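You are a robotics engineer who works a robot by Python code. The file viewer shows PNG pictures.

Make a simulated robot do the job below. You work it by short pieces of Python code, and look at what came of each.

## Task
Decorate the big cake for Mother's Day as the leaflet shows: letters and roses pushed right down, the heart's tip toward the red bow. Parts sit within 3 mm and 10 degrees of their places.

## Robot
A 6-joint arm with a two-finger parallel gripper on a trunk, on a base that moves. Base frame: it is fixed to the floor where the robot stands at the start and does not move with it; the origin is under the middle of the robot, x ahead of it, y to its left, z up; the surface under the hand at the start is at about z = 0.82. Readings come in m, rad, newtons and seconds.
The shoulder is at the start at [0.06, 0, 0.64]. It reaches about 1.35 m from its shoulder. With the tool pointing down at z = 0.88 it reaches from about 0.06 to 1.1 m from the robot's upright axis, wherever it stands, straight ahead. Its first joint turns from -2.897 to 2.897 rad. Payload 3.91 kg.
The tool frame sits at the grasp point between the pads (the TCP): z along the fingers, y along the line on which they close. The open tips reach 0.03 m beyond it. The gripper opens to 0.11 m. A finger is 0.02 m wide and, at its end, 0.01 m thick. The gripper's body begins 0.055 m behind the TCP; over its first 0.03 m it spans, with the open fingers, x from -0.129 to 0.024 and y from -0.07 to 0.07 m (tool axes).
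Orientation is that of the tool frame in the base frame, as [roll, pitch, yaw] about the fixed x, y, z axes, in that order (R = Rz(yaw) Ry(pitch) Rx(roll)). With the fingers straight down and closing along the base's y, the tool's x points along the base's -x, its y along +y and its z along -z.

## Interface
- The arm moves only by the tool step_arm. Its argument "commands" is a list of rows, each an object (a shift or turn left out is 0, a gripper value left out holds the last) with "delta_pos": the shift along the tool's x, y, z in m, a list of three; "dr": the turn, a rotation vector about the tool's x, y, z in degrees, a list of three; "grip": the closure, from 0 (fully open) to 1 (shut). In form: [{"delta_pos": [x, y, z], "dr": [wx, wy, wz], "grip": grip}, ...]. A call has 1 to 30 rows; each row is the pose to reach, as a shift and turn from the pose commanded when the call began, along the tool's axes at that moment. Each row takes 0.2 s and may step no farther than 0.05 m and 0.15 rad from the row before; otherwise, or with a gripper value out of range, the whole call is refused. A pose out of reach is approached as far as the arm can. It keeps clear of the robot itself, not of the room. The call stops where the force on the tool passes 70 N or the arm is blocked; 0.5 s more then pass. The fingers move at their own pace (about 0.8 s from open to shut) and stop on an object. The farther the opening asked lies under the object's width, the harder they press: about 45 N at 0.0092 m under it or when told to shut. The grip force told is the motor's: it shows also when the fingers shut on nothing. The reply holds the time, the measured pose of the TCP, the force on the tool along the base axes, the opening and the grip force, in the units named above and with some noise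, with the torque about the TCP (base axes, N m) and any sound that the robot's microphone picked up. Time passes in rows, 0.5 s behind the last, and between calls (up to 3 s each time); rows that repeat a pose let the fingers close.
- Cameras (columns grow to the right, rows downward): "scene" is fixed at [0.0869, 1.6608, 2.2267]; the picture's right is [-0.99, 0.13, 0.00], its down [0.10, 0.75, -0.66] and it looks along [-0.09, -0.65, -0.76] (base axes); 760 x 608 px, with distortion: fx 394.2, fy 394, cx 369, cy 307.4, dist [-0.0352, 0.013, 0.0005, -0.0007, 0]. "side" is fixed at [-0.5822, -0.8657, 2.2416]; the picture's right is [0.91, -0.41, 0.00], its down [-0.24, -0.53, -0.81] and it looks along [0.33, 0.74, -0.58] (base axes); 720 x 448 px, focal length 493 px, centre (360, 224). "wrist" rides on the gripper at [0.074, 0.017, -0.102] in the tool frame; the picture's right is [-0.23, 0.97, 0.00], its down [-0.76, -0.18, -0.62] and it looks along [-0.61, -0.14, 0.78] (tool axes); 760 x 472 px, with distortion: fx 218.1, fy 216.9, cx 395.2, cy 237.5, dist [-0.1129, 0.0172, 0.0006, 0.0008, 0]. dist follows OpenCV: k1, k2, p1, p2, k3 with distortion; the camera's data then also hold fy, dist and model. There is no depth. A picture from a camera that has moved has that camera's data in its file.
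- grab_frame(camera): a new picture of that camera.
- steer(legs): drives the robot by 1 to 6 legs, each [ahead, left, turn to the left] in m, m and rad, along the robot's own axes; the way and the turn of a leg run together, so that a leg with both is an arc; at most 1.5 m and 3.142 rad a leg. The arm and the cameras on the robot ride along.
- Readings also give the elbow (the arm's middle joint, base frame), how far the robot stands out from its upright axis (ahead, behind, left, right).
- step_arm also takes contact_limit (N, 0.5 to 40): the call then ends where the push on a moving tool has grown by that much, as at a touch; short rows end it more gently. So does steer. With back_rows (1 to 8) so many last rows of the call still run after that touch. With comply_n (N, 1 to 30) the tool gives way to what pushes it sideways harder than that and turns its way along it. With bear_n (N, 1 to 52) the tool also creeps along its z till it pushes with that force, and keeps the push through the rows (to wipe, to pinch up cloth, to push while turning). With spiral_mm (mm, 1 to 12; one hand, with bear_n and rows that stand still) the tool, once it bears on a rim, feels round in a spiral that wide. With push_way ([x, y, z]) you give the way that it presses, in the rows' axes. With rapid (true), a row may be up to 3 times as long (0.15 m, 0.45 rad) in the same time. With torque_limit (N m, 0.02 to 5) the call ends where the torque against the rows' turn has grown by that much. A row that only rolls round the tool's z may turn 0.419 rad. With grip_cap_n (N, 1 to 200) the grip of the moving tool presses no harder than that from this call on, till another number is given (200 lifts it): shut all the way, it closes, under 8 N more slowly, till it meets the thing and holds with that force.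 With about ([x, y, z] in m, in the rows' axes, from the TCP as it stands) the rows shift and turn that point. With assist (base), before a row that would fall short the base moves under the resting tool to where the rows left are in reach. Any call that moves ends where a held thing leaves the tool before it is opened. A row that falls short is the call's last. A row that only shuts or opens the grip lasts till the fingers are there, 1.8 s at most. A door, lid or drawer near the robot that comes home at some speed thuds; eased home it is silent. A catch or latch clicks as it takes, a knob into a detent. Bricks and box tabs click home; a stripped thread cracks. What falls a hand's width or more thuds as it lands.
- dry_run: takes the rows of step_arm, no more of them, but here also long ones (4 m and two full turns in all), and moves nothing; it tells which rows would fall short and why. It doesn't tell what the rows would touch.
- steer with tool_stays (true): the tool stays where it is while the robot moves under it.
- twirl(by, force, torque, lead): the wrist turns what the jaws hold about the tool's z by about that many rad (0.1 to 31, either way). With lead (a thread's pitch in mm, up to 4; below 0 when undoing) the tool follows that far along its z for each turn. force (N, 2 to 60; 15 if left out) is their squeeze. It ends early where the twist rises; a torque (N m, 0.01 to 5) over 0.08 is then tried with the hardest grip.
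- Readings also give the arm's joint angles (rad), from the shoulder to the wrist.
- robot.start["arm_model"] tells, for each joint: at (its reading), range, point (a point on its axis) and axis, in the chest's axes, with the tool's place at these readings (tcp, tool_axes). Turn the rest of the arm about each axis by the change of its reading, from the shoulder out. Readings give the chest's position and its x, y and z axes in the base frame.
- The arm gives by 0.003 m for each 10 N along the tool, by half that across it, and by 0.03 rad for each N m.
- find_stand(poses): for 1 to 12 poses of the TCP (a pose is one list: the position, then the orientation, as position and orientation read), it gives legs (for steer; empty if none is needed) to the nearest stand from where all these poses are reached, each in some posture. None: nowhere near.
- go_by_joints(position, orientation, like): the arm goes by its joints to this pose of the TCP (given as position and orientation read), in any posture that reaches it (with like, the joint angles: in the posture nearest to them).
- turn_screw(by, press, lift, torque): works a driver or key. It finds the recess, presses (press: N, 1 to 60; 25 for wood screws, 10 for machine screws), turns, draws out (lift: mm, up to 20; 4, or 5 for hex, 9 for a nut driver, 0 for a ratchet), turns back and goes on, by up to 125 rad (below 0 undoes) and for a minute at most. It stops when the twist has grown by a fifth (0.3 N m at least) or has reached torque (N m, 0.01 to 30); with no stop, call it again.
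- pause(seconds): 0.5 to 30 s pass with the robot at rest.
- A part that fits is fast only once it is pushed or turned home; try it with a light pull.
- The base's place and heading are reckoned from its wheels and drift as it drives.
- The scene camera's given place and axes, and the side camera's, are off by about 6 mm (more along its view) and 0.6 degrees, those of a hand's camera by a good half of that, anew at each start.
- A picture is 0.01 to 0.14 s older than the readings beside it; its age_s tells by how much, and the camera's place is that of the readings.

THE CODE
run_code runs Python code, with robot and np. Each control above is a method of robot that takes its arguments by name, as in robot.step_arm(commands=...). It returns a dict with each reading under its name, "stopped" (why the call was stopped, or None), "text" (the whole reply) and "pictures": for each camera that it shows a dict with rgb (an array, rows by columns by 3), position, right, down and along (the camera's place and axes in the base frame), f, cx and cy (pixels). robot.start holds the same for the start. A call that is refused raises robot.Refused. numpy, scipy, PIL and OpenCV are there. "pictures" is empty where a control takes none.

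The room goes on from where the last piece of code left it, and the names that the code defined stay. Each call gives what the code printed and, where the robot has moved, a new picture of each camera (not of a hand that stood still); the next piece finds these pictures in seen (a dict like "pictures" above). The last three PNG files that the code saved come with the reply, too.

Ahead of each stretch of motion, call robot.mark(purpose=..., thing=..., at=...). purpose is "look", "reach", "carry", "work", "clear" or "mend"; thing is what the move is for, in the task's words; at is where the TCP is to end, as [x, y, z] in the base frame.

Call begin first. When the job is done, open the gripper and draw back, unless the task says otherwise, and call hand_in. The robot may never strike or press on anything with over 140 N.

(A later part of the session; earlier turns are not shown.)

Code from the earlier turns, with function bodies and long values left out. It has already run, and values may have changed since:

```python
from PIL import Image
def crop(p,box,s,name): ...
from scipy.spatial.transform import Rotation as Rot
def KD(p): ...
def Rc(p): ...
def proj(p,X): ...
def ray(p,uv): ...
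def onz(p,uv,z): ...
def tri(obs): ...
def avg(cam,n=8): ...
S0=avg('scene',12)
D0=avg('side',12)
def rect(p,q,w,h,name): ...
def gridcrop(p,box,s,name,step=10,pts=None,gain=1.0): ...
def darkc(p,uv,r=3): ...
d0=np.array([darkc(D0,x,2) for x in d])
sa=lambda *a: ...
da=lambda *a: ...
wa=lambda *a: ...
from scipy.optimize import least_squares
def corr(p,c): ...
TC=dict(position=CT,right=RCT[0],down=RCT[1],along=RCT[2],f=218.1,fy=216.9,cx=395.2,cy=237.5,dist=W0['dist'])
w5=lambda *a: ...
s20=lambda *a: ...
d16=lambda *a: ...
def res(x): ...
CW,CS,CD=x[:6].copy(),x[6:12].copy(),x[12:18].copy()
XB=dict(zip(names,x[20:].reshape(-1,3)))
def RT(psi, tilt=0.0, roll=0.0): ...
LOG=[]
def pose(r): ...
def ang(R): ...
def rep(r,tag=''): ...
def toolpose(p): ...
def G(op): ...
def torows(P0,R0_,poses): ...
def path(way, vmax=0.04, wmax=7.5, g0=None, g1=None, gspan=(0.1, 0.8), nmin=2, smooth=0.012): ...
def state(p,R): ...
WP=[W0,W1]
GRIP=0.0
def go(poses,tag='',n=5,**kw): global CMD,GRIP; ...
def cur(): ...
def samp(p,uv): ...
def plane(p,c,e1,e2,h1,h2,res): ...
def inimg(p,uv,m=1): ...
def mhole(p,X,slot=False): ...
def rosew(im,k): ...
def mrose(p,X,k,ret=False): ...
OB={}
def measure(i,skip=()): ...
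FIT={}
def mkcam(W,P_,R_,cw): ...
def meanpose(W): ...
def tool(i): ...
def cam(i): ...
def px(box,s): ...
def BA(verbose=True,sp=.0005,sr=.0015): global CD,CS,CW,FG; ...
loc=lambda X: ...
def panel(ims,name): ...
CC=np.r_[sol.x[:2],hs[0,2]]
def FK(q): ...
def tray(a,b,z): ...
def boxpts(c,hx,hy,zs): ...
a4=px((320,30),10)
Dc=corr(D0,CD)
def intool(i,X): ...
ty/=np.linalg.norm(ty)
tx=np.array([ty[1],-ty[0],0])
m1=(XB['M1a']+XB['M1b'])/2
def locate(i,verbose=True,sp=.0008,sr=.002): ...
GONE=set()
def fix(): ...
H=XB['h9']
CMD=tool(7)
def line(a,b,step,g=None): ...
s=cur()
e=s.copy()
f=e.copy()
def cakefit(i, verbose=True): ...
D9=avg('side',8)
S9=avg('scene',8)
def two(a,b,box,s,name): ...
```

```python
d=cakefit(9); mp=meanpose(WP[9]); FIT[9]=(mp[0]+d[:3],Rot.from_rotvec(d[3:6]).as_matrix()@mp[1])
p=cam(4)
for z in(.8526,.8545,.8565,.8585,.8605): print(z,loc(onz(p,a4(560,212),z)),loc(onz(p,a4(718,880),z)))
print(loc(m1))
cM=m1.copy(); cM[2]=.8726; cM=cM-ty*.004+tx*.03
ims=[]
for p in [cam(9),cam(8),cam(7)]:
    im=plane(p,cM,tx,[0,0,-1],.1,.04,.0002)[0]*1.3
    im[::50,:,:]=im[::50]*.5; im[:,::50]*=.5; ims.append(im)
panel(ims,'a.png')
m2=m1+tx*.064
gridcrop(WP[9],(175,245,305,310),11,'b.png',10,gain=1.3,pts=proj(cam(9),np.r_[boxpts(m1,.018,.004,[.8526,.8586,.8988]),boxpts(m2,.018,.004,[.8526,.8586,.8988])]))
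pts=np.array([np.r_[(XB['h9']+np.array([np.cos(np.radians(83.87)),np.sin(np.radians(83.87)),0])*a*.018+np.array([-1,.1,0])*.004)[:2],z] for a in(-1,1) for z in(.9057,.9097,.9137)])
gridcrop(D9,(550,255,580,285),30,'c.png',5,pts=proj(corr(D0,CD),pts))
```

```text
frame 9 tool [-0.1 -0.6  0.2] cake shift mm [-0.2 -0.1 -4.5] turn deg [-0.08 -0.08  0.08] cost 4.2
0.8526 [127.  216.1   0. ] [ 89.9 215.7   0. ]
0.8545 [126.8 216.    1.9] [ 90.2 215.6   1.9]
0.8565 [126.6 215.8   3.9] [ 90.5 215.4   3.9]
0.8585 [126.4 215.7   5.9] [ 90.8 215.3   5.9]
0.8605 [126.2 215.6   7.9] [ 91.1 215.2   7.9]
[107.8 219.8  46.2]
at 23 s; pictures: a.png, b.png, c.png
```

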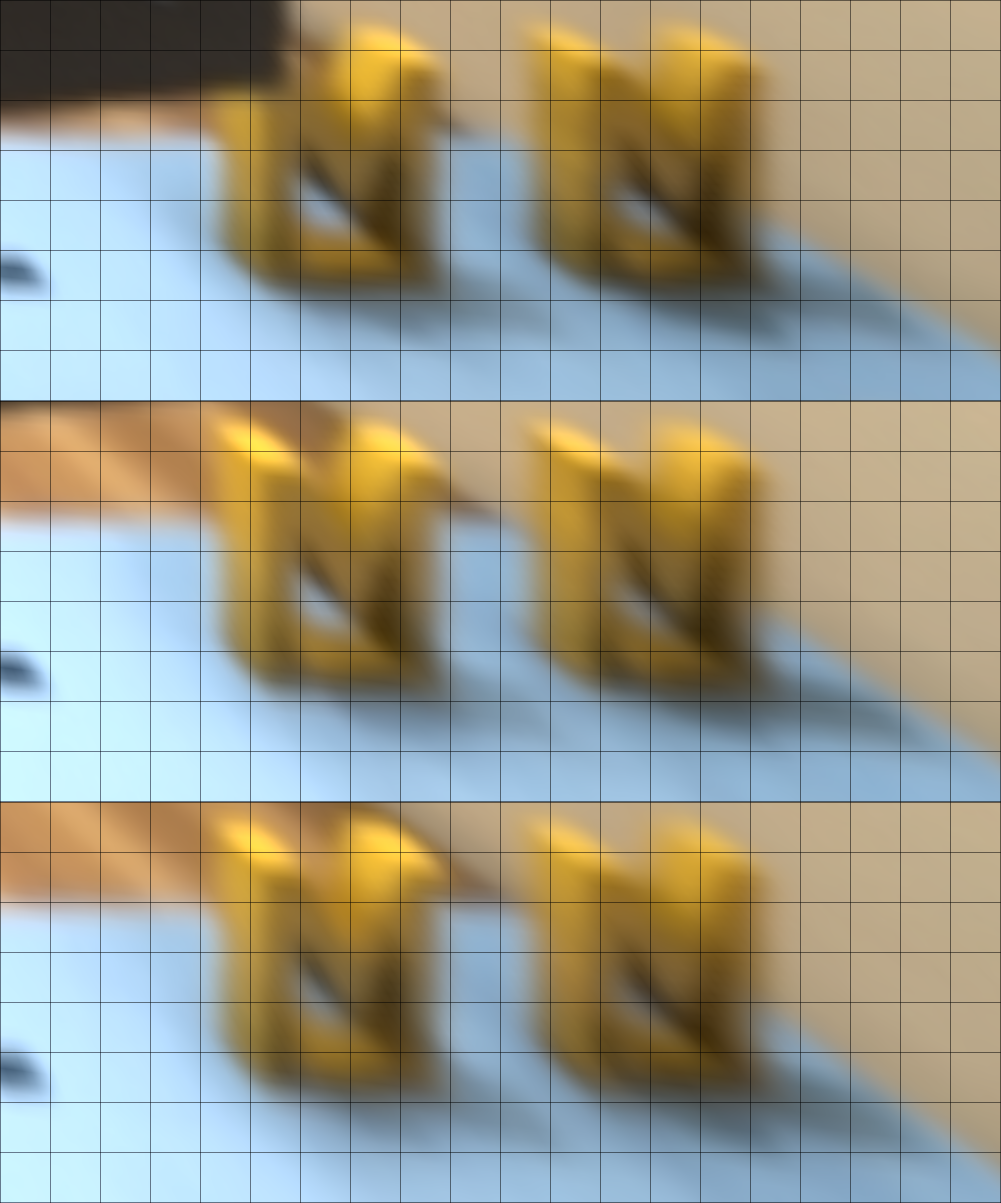

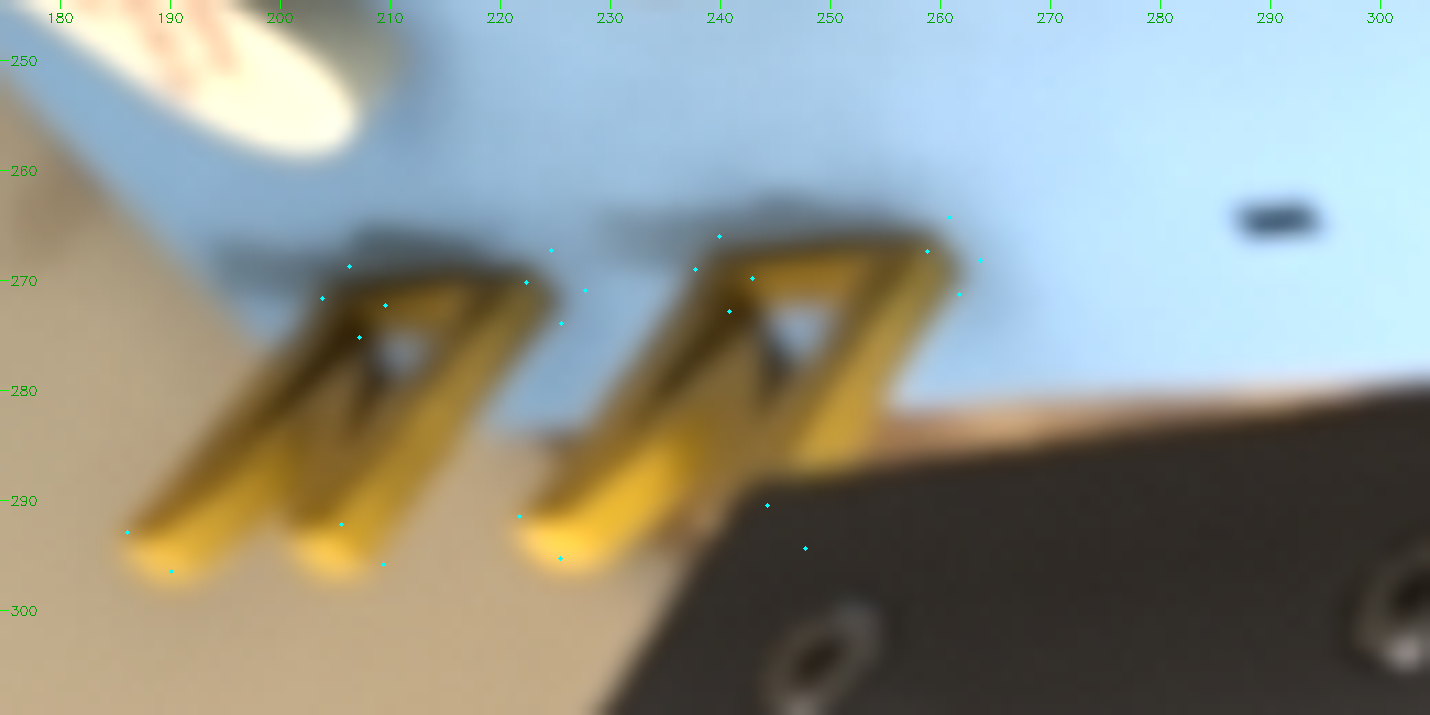

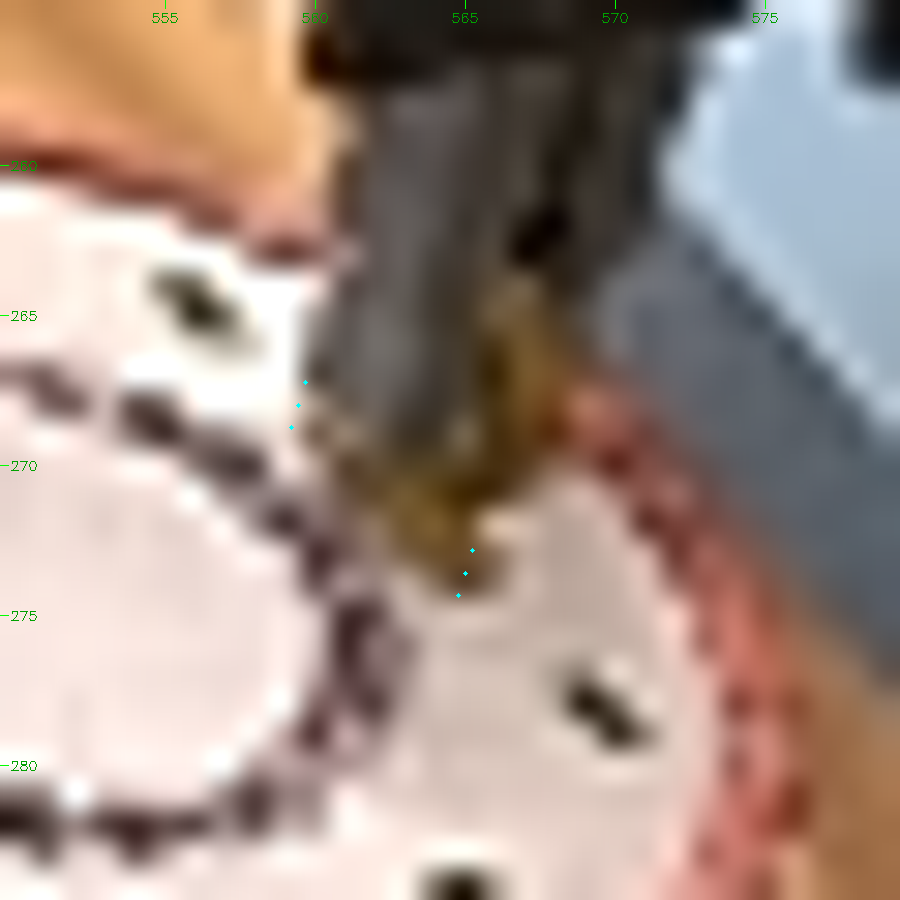

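```python
s=cur(); e=s+[0,0,.005,0,0,0]
robot.mark(purpose='clear',thing='letter O',at=[*H[:2],1.0])
r=go(line(s,e,.0025))
i=len(WP)-1; measure(i,skip=GONE); d=cakefit(i)
```

```text
10  t 23.7 p [0.7979 0.1863 0.9552] ang [83.8   0.    0.03] F [-1.0, -0.5, 2.0] T [0.02, 0.05, 0.02] open 0.0076 gf 35.9 stop None {"joints allow a turn about the tool's z of": [4.189, -1.745]}
   W10 cam-tool [ 0.7984  0.1859  0.9544 83.8174 -0.0327 -0.0203]  minus cmd mm [1.5 1.1 0.4] q [-0.293, 0.086, 0.0, 1.689, 0.0, 1.365, -1.171]
10 ['h0', 'h1', 'h2', 'h3', 'h4', 'h5', 'h6', 'h7', 'h10', 'Y1', 'R2', 'R3', 'Y2', 'P1', 'Y3', 'R1', 'Y4']
frame 10 tool [-0.5 -1.7 -0.1] cake shift mm [-0.1  0.2 -4.2] turn deg [-0.17 -0.04  0.  ] cost 8.9
at 24 s; pictures: scene, wrist, side
```

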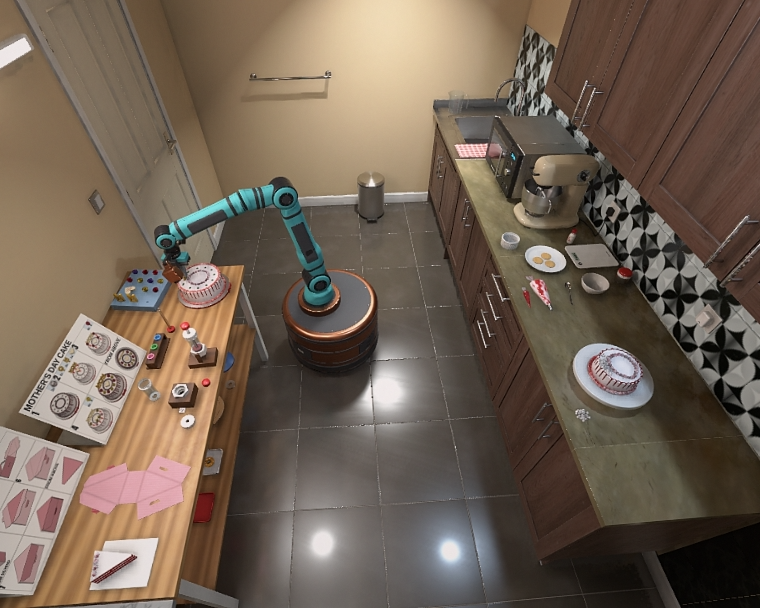

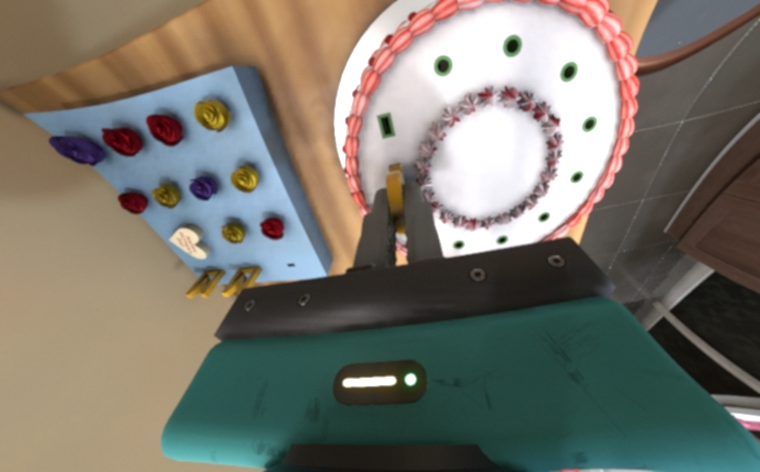

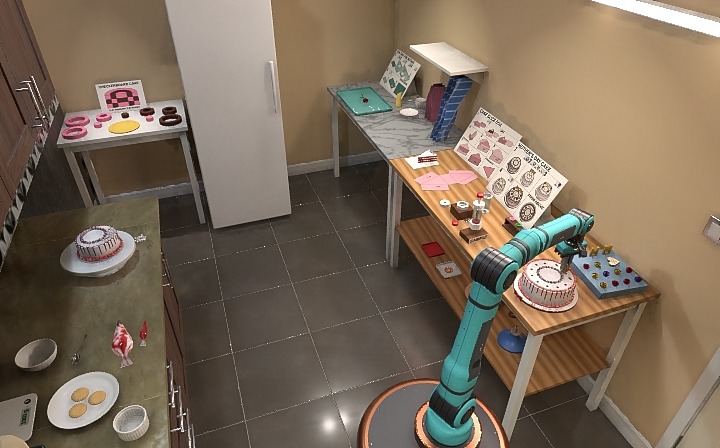

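```python
s=cur(); e=s+[-.0005,0,.0025,0,0,0]
robot.mark(purpose='work',thing='letter O',at=[*H[:2],0.957])
L=line(s,e,.0013)
r=go(L+[L[-1]]*2,contact_limit=6)
i=len(WP)-1; measure(i,skip=GONE); d=cakefit(i); print('TCP above top',meanpose(WP[i])[0][2]+d[2]-XB['h9'][2]-d[8])
```

```text
11  t 24.6 p [0.7971 0.1855 0.9579] ang [83.8  -0.11  0.09] F [0.3, 0.0, 0.3] T [0.02, -0.06, 0.02] open 0.0076 gf 35.8 stop None {'mean force': [-0.11, -0.21, 1.04], "joints allow a turn about the tool's z of": [4.189, -1.745]}
   W11 cam-tool [ 0.7963  0.1861  0.9574 83.8071 -0.0375  0.1664]  minus cmd mm [-0.1  1.2  0.9] q [-0.295, 0.08, 0.0, 1.688, 0.0, 1.367, -1.169]
11 ['h0', 'h1', 'h2', 'h3', 'h4', 'h5', 'h6', 'h7', 'h10', 'Y1', 'R2', 'R3', 'Y2', 'P1', 'Y3', 'R1', 'Y4']
frame 11 tool [-0.2 -1.4  0.3] cake shift mm [-0.1  0.1 -1.2] turn deg [-0.11 -0.07  0.03] cost 7.2
TCP above top 0.04891280088069236
at 25 s; pictures: scene, wrist, side
```

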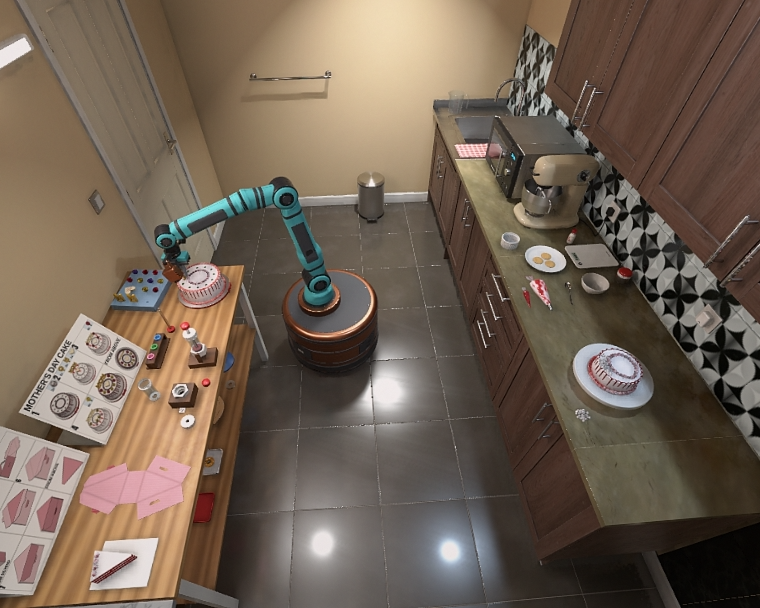

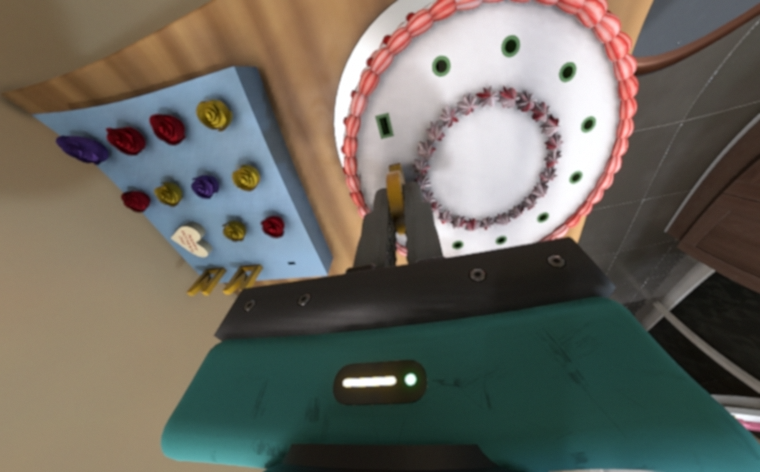

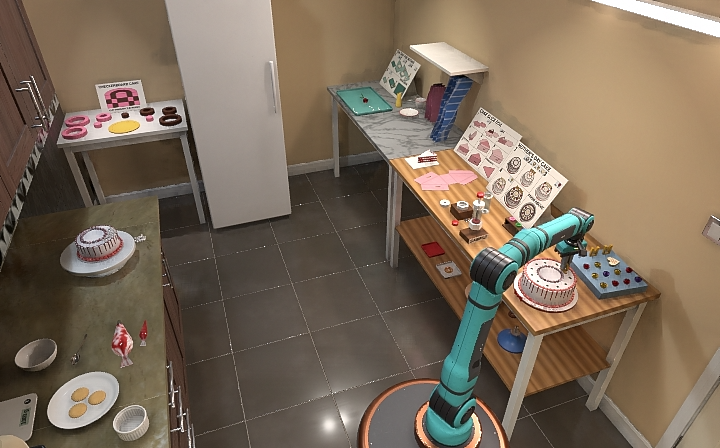

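```python
def seat():
    i=len(WP)-1; measure(i,skip=GONE); d=cakefit(i); mp=meanpose(WP[i])
    FIT[i]=(mp[0]+d[:3],Rot.from_rotvec(d[3:6]).as_matrix()@mp[1])
    print('   TCP',FIT[i][0],'above top %.4f'%(FIT[i][0][2]-XB['h9'][2]-d[8]))
    for k in [k for k in OB if k[0]==i]: OB.pop(k)
    return d
for k in [k for k in OB if k[0] in(9,10,11)]: OB.pop(k)
s=cur(); e=s+[0,0,.002,0,0,0]
L=line(s,e,.001)
r=go(L+[L[-1]]*2,contact_limit=4); seat()
```

```text
12  t 25.6 p [0.7985 0.1856 0.9585] ang [83.8   0.    0.09] F [1.3, 0.3, -0.4] T [0.02, 0.01, 0.02] open 0.0076 gf 36.7 stop None {'mean force': [0.23, -0.43, -0.38], "joints allow a turn about the tool's z of": [4.189, -1.745]}
   W12 cam-tool [ 0.7983  0.1848  0.9588 83.7546 -0.0024  0.1617]  minus cmd mm [ 1.9 -0.1  0.3] q [-0.293, 0.082, 0.0, 1.682, 0.0, 1.372, -1.171]
12 ['h0', 'h1', 'h2', 'h3', 'h4', 'h5', 'h6', 'h7', 'h10', 'Y1', 'R2', 'R3', 'Y2', 'P1', 'Y3', 'R1', 'Y4']
frame 12 tool [-0.7 -0.9  0.4] cake shift mm [ 0.3  0.3 -0.6] turn deg [-0.17 -0.09  0.02] cost 7.2
   TCP [0.7977 0.1843 0.959 ] above top 0.0495
at 26 s; pictures: scene, wrist, side
```

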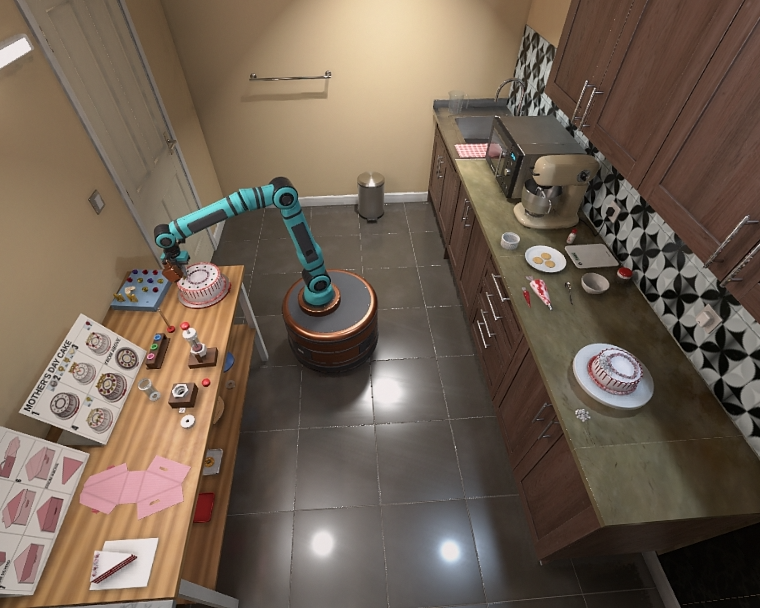

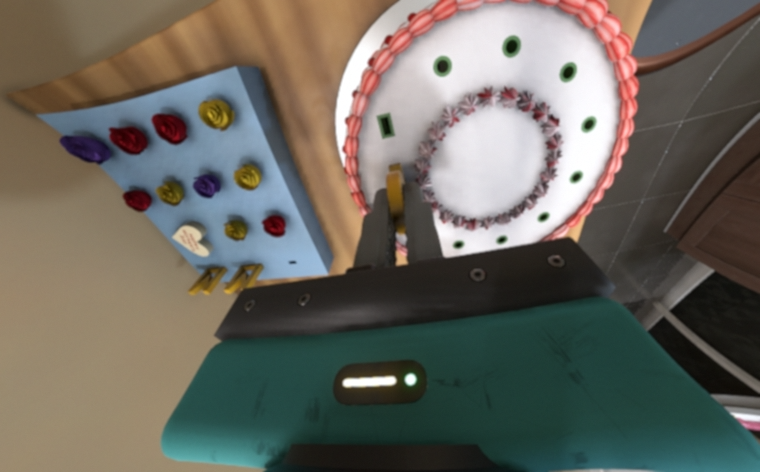

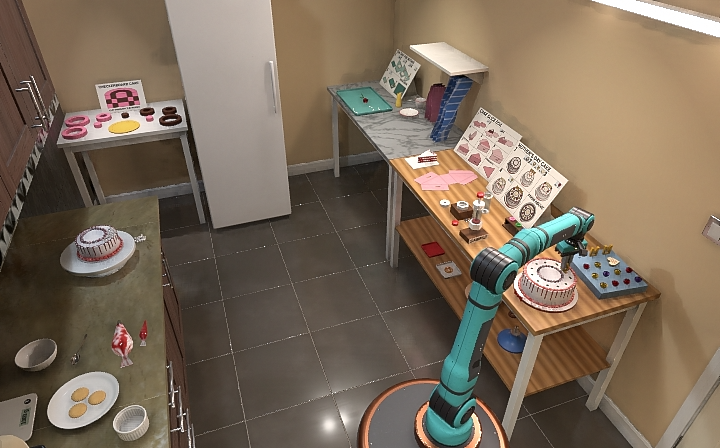

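```python
def leave(op,way,n_hold=2,op2=None,vmax=.04,**kw):
    # open, then rise and travel along way in the same call
    s=cur(); g=G(op)
    L=[(s[:3],RT(*s[3:]),g)]*n_hold+path([s]+way,vmax=vmax,g0=g,g1=G(op2 or op),gspan=(.25,.7),**kw)
    return L
M1=np.r_[m1[:2],.9018]; s=cur()
robot.mark(purpose='clear',thing='letter O',at=[s[0],s[1],1.0])
r=go([(CMD[0],CMD[1],G(.022))])
CMD=(CMD[0]+[.0008,0,.0003],CMD[1]); s=cur()
robot.mark(purpose='reach',thing='letter M',at=M1.tolist())
L=path([s,[s[0],s[1],1.008,s[3],0,0],[M1[0]-.02,M1[1]-.005,.985,168.7,0,0],[M1[0],M1[1],.95,168.7,0,0],[*M1,168.7,0,0]],g0=GRIP,g1=G(.03),vmax=.035,smooth=.01)
print(len(L)); r=go(L+[L[-1]]); fix()
print(intool(-1,m1))
gridcrop(WP[-1],(300,0,700,260),3.5,'a.png',20,gain=1.3,pts=proj(cam(-1),np.r_[boxpts(m1,.018,.004,[.855,.8988]),boxpts(m2,.018,.004,[.855,.8988])]))
D14=avg('side',5); S14=avg('scene',5)
gridcrop(D14,(520,190,670,310),9,'b.png',10)
gridcrop(S14,(80,235,240,325),9,'c.png',10)
```

```text
13  t 26.2 p [0.7986 0.1869 0.9589] ang [83.8   0.    0.03] F [0.2, 0.0, 0.0] T [0.0, -0.04, -0.02] open 0.0216 gf 0.0 stop None {'mean force': [-0.08, 0.16, -0.02], "joints allow a turn about the tool's z of": [4.189, -1.745]}
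   W13 cam-tool [ 0.7979  0.1855  0.9587 83.7984 -0.046   0.0297]  minus cmd mm [1.5 0.7 0.2] q [-0.295, 0.082, 0.0, 1.682, -0.002, 1.372, -1.169]
18
14  t 30.3 p [1.0438 0.2557 0.9024] ang [168.43   0.06  -0.26] F [0.2, -0.8, -0.7] T [0.0, 0.02, 0.0] open 0.0306 gf 0.1 stop None {"joints allow a turn about the tool's z of": [5.585, -0.349]}
   W14 cam-tool [  1.0432   0.2547   0.9008 168.3673   0.0516  -0.3081]  minus cmd mm [-0.5 -0.3 -1. ] q [-0.29, 0.541, 0.0, 1.136, -0.005, 1.459, -2.649]
14 ['P1', 'Y3', 'Y4']
   fit 14 [-0.4 -0.4  0.7] cost 0.8/12 [  1.0431   0.2548   0.9023 168.3952   0.0425  -0.3169] minus cmd [-0.6 -0.2  0.5]
[ 0.0005 -0.0003  0.0035]
at 30 s; pictures: scene, wrist, side, a.png, b.png, c.png
```

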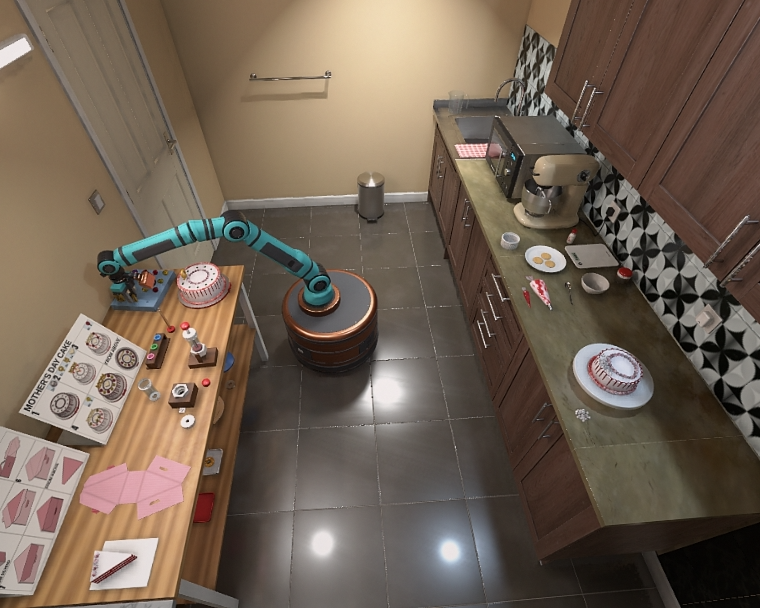

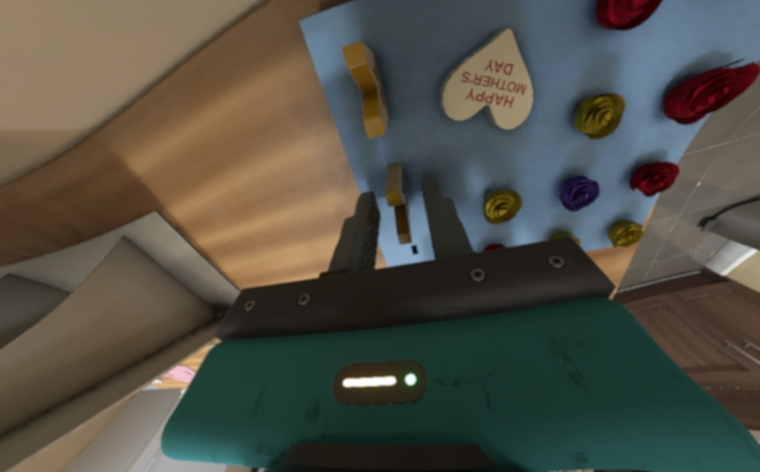

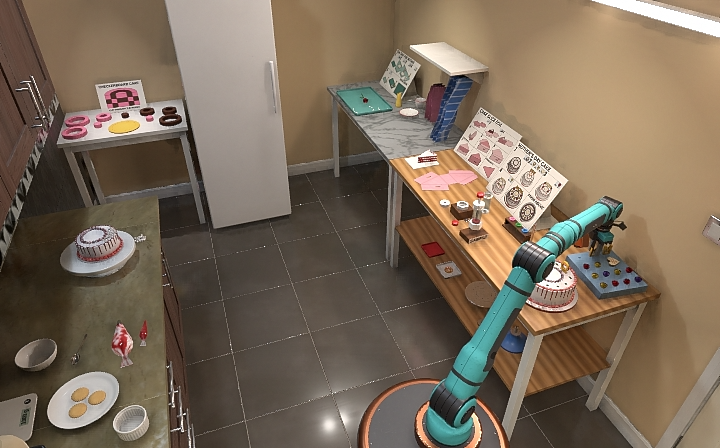

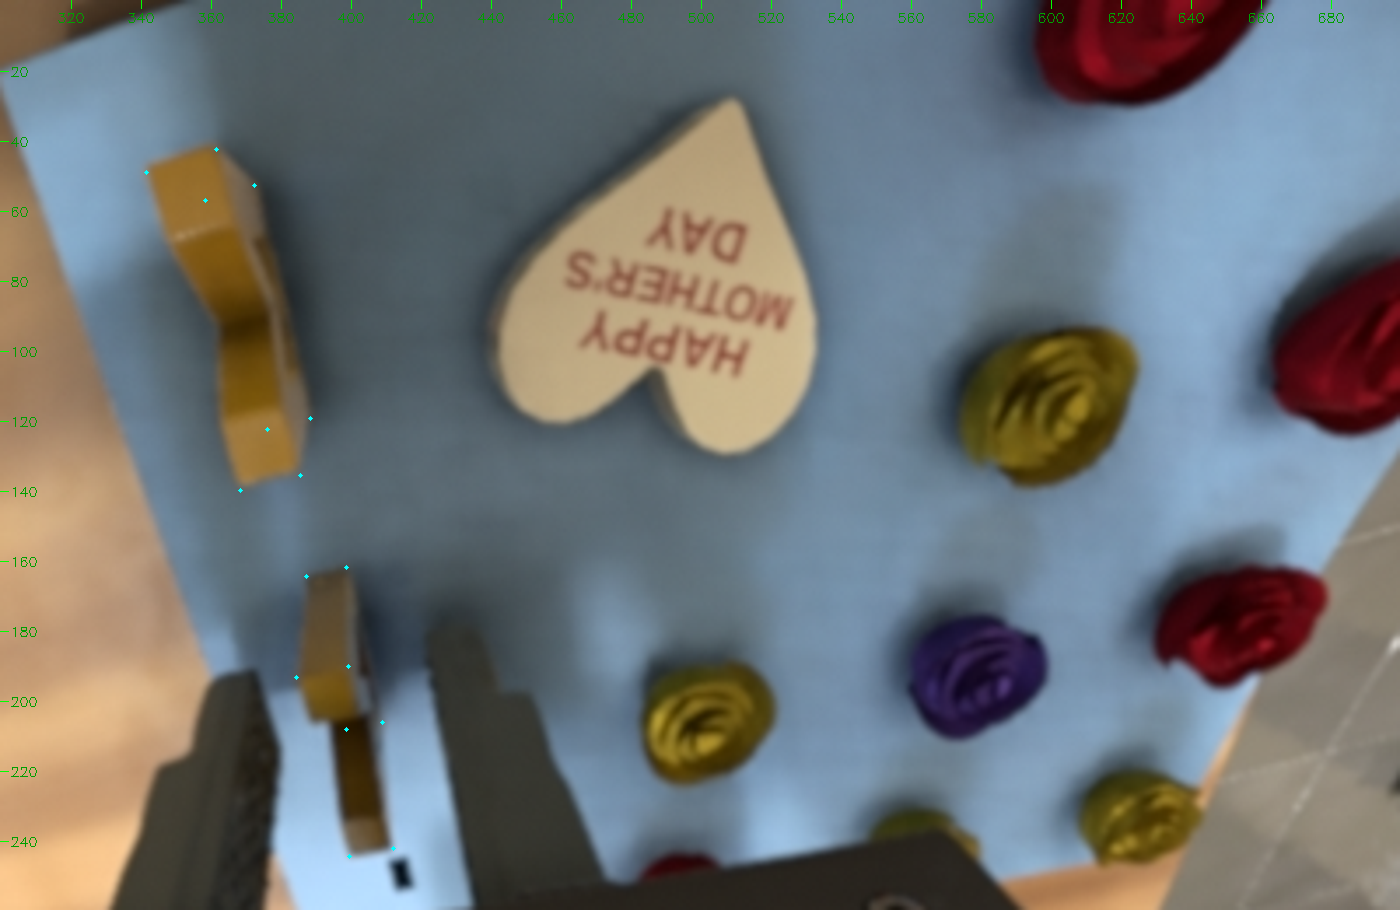

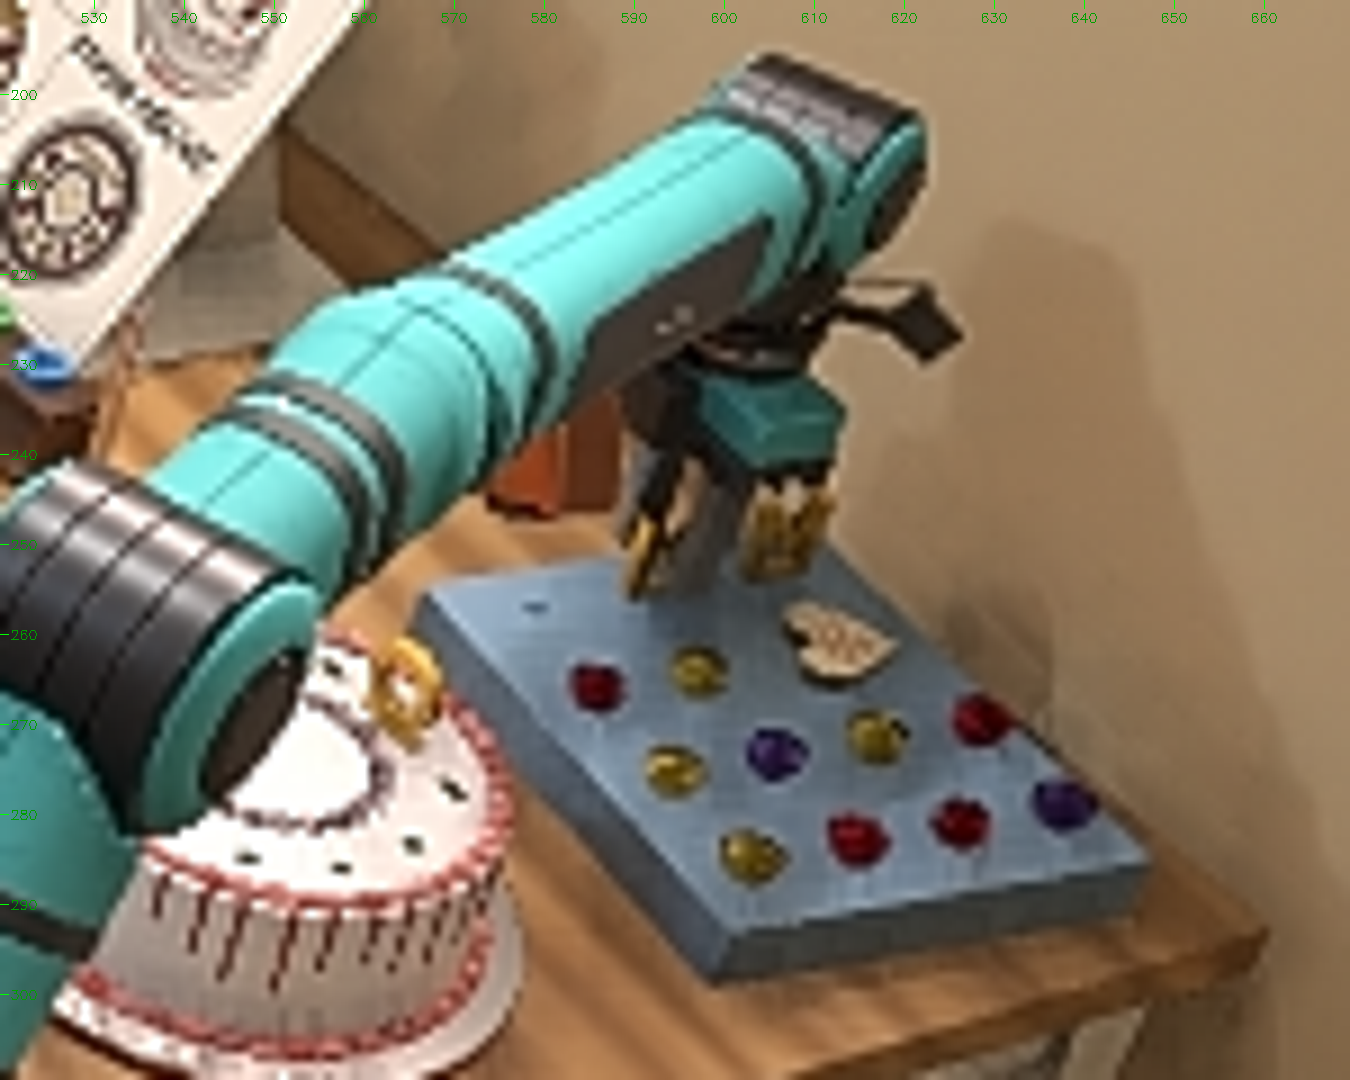

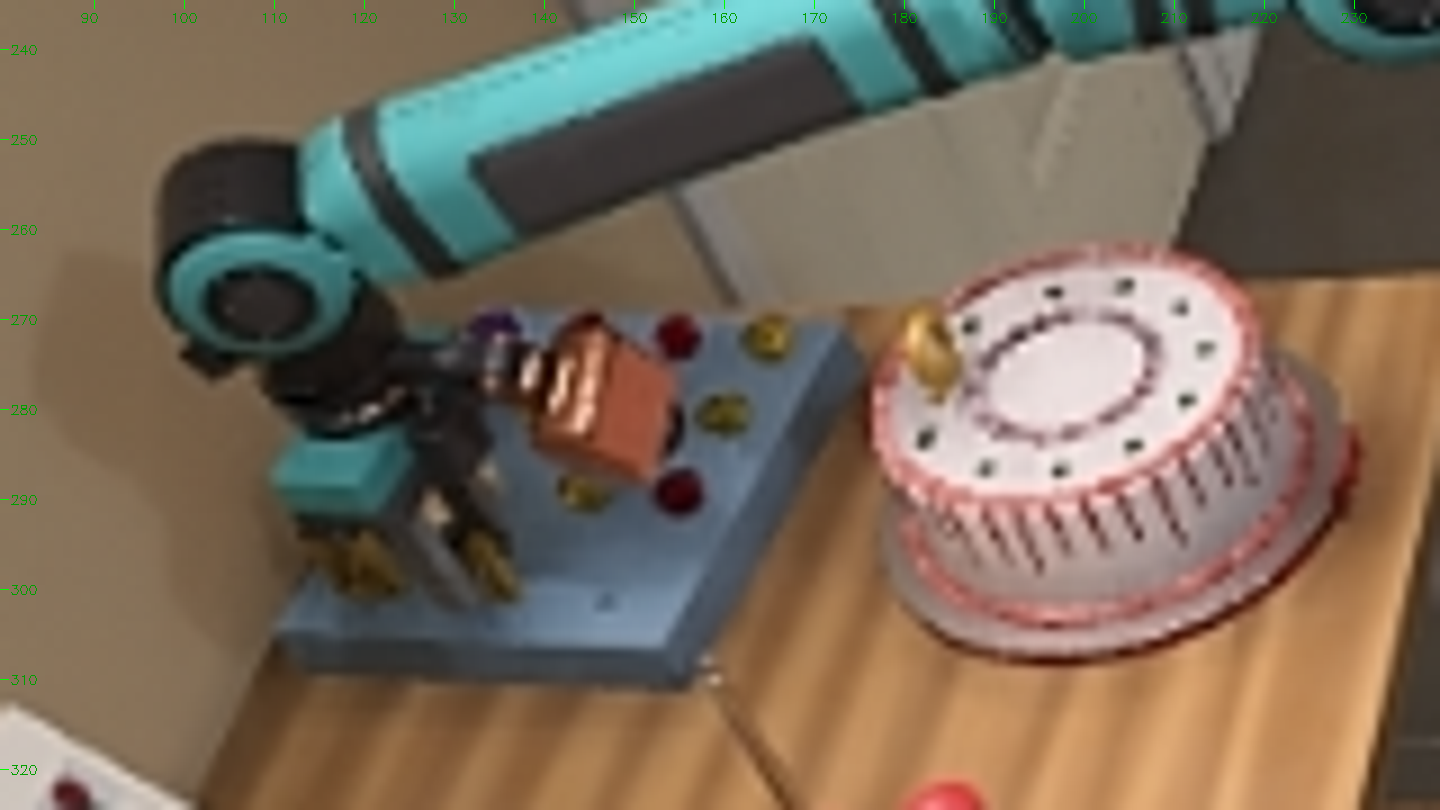

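```python
p=cam(14); print('table back edge',onz(p,np.array([[266,0],[200,49],[135,103],[60,155],[0,184.]]),.8153))
PH=intool(14,m1)
r=go([(CMD[0],CMD[1],1.0)],grip_cap_n=15)
assert 0.005<r['opening']<0.01
H=XB['h10']; s=cur(); cu=np.array([np.cos(np.radians(83.87)),np.sin(np.radians(83.87)),0]); cn=np.array([cu[1],-cu[0],0])
tg=H+cu*PH[0]
robot.mark(purpose='carry',thing='letter M',at=[*tg[:2],0.957])
L=path([s,s+[0,0,.06,0,0,0],[s[0]-.05,s[1]-.025,1.01,155,0,0],[*(tg+cn*.03)[:2],1.025,86,0,0],[*tg[:2],1.015,83.87,0,0],[*tg[:2],.995,83.87,0,0]],vmax=.03,smooth=.008)
print(len(L),[np.round(l[0]-s[:3],4) for l in L[:4]])
r=go(L+[L[-1]]); GONE.add('h10'); fix(); print(intool(-1,H))
gridcrop(WP[-1],(330,120,480,280),7,'a.png',10)
gridcrop(avg('side',4),(530,230,600,300),14,'b.png',10)
```

```text
table back edge [[1.1853 0.2844 0.8153]
 [1.1893 0.3458 0.8153]
 [1.1943 0.4284 0.8153]
 [1.2039 0.5468 0.8153]
 [1.2118 0.6399 0.8153]]
15  t 32.3 p [1.044  0.2558 0.9022] ang [168.43  -0.06   0.09] F [-0.3, 0.3, 1.3] T [0.0, 0.03, 0.01] open 0.0078 gf 26.4 stop None {'mean force': [-0.22, -0.05, 0.14], "joints allow a turn about the tool's z of": [5.585, -0.349]}
   W15 cam-tool [  1.0441   0.2541   0.9017 168.2611  -0.1427   0.149 ]  minus cmd mm [ 0.4 -0.9 -0.1] q [-0.288, 0.541, 0.0, 1.134, 0.003, 1.461, -2.653]
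18 [array([-0.    , -0.    ,  0.0094]), array([-0.    , -0.    ,  0.0305]), array([-0.0021, -0.001 ,  0.0587]), array([-0.0197, -0.0099,  0.079 ])]
16  t 36.4 p [0.7914 0.144  0.995 ] ang [83.8   0.23  0.21] F [-0.5, -0.4, -1.0] T [-0.01, -0.01, -0.02] open 0.0078 gf 26.2 stop None {"joints allow a turn about the tool's z of": [4.189, -1.745]}
   W16 cam-tool [ 0.7931  0.1431  0.9958 83.8517  0.1626  0.0953]  minus cmd mm [0.8 0.9 0.8] q [-0.232, 0.051, 0.0, 1.653, -0.003, 1.435, -1.232]
16 ['h2', 'h3', 'h4', 'h5', 'h6', 'h7', 'Y1', 'R2', 'R3', 'Y2', 'P1', 'Y3', 'R1', 'Y4']
   fit 16 [ 0.1 -1.5 -0.2] cost 4.0/34 [ 0.7923  0.1421  0.9952 83.8315  0.1946  0.1007] minus cmd [-0.  -0.1  0.2]
[0.0002 0.0001 0.0851]
at 36 s; pictures: scene, wrist, side, a.png, b.png
```

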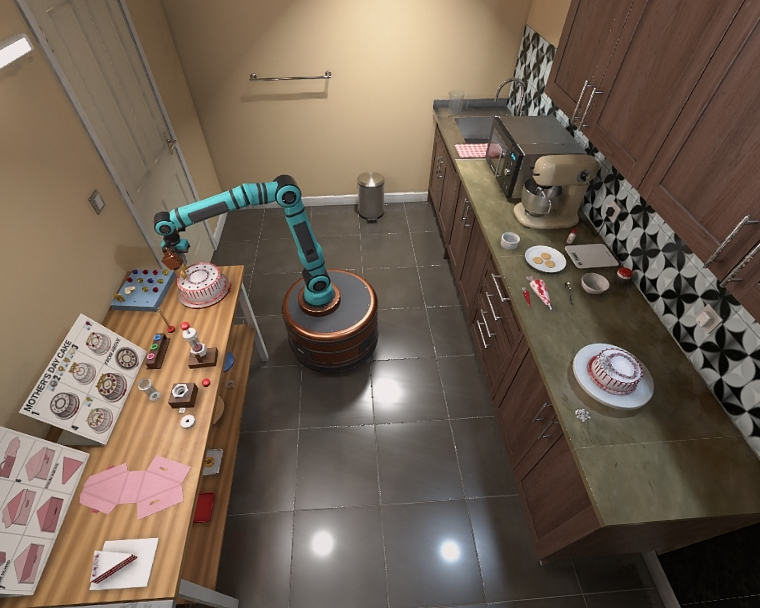

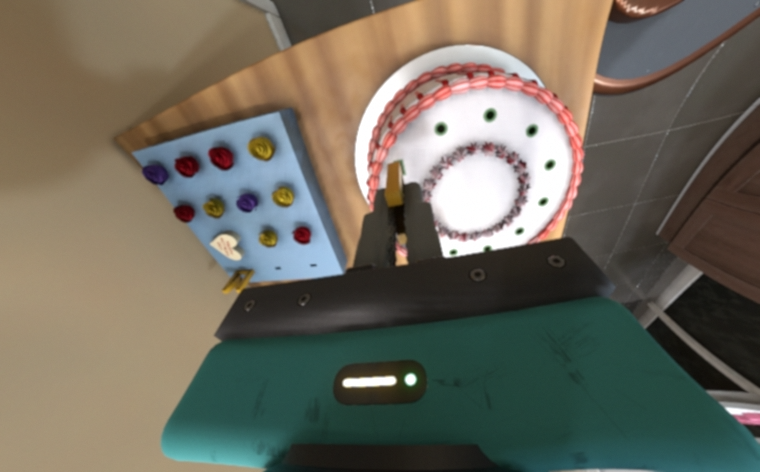

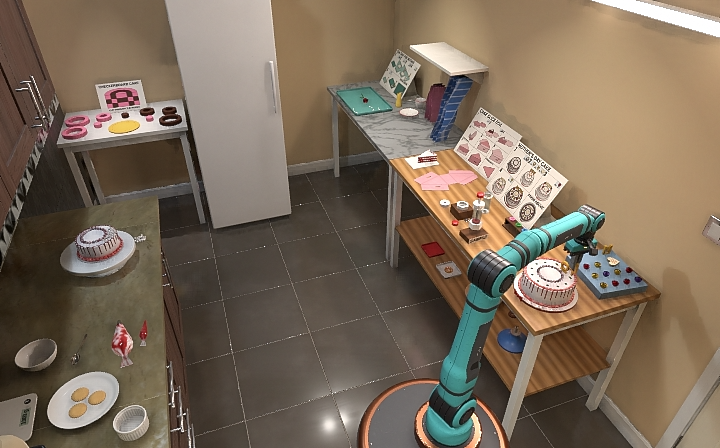

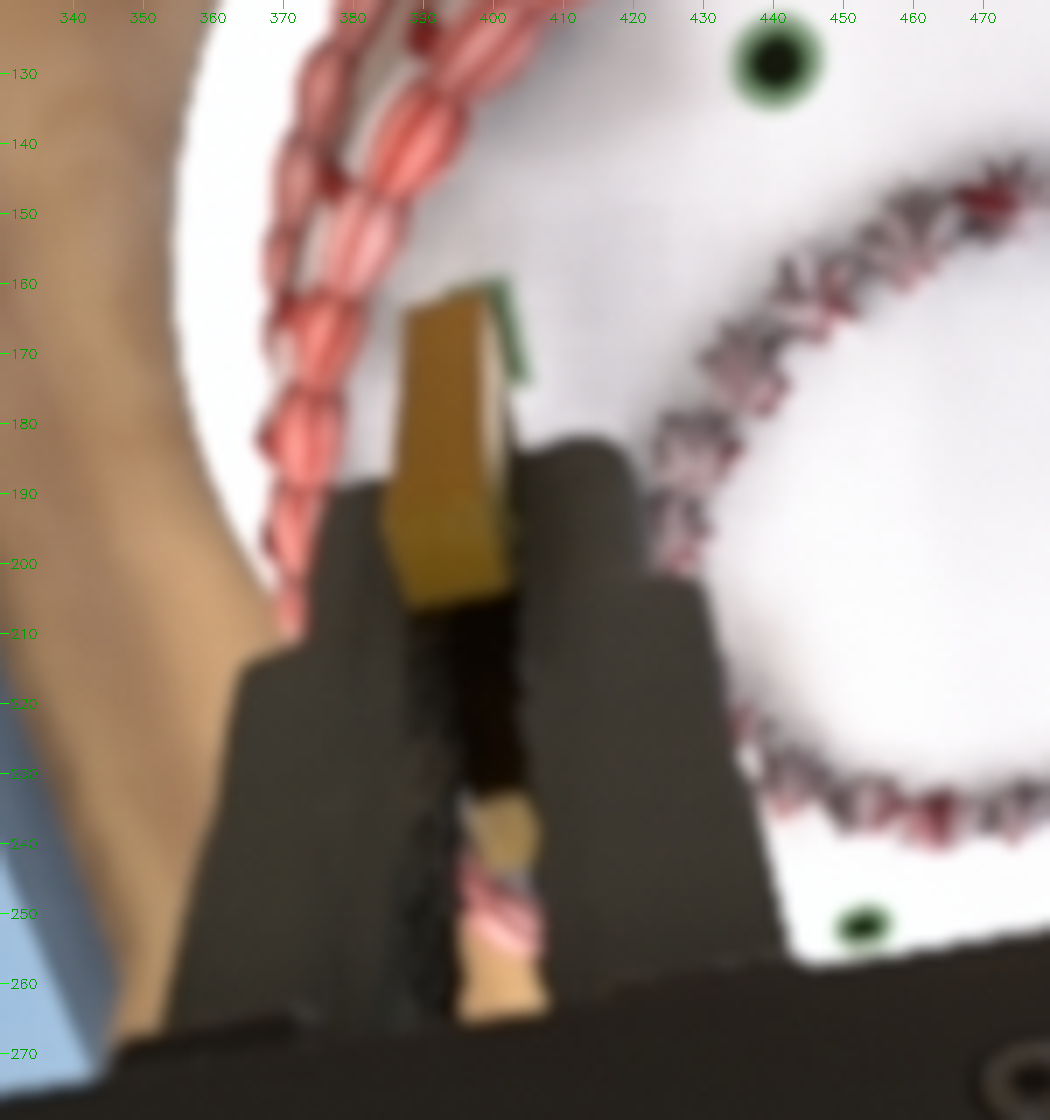

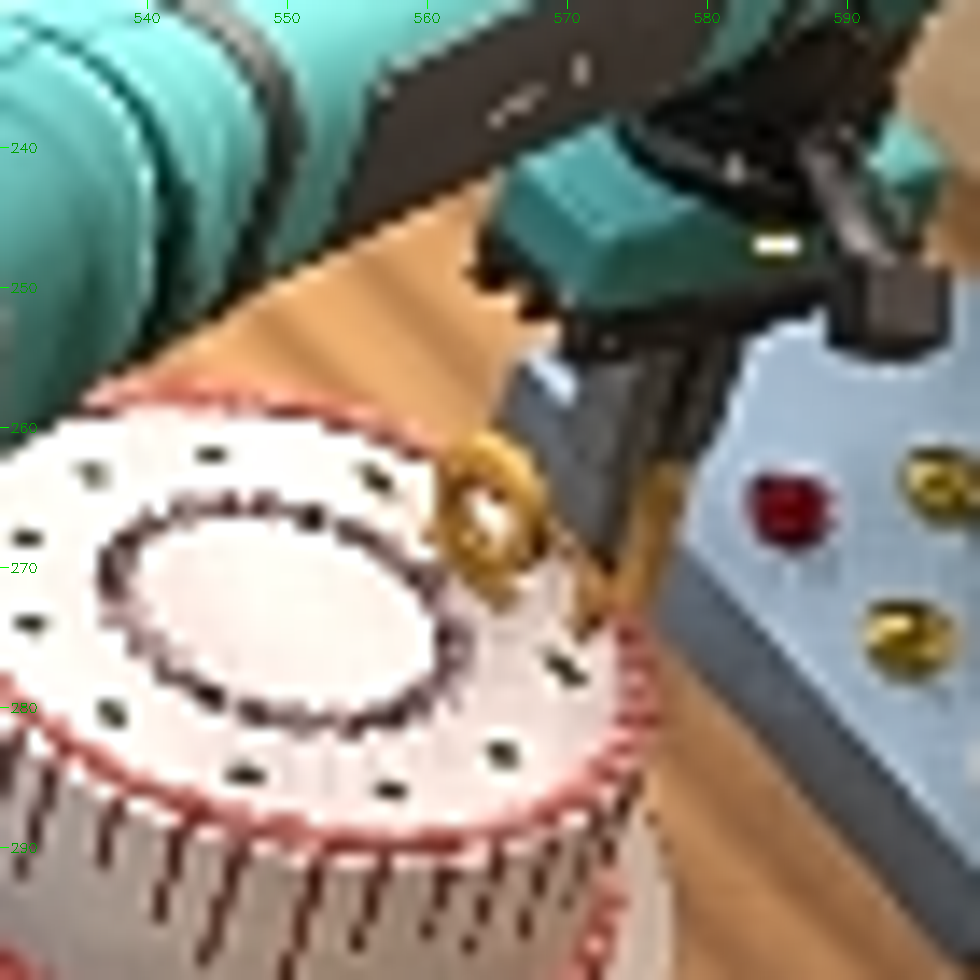

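```python
s=cur(); e=s.copy(); e[1]+=.0002; e[2]=.962; f=e.copy(); f[2]=.9502
robot.mark(purpose='work',thing='letter M',at=[*tg[:2],0.953])
L=line(s,e,.0048)+line(e,f,.003)
r=go(L+[L[-1]],contact_limit=8); seat()
```

```text
17  t 39.4 p [0.7909 0.1415 0.9526] ang [83.8   0.11  0.09] F [-0.2, 0.0, 6.2] T [0.08, 0.07, -0.02] open 0.0079 gf 26.4 stop None {"joints allow a turn about the tool's z of": [4.189, -1.745]}
   W17 cam-tool [ 0.7907  0.1427  0.9524 83.9482 -0.0169  0.031 ]  minus cmd mm [-1.6  0.4  2.2] q [-0.232, 0.058, 0.0, 1.723, -0.002, 1.36, -1.234]
17 ['h3', 'h4', 'h5', 'h6', 'h7', 'Y1', 'R2', 'R3', 'Y2', 'P1', 'Y3', 'R1', 'Y4']
frame 17 tool [ 0.5 -0.4  0.8] cake shift mm [ 0.3 -0.7 -3.8] turn deg [-0.25 -0.38 -0.21] cost 6.0
   TCP [0.7913 0.1417 0.9533] above top 0.0469
at 39 s; pictures: scene, wrist, side
```

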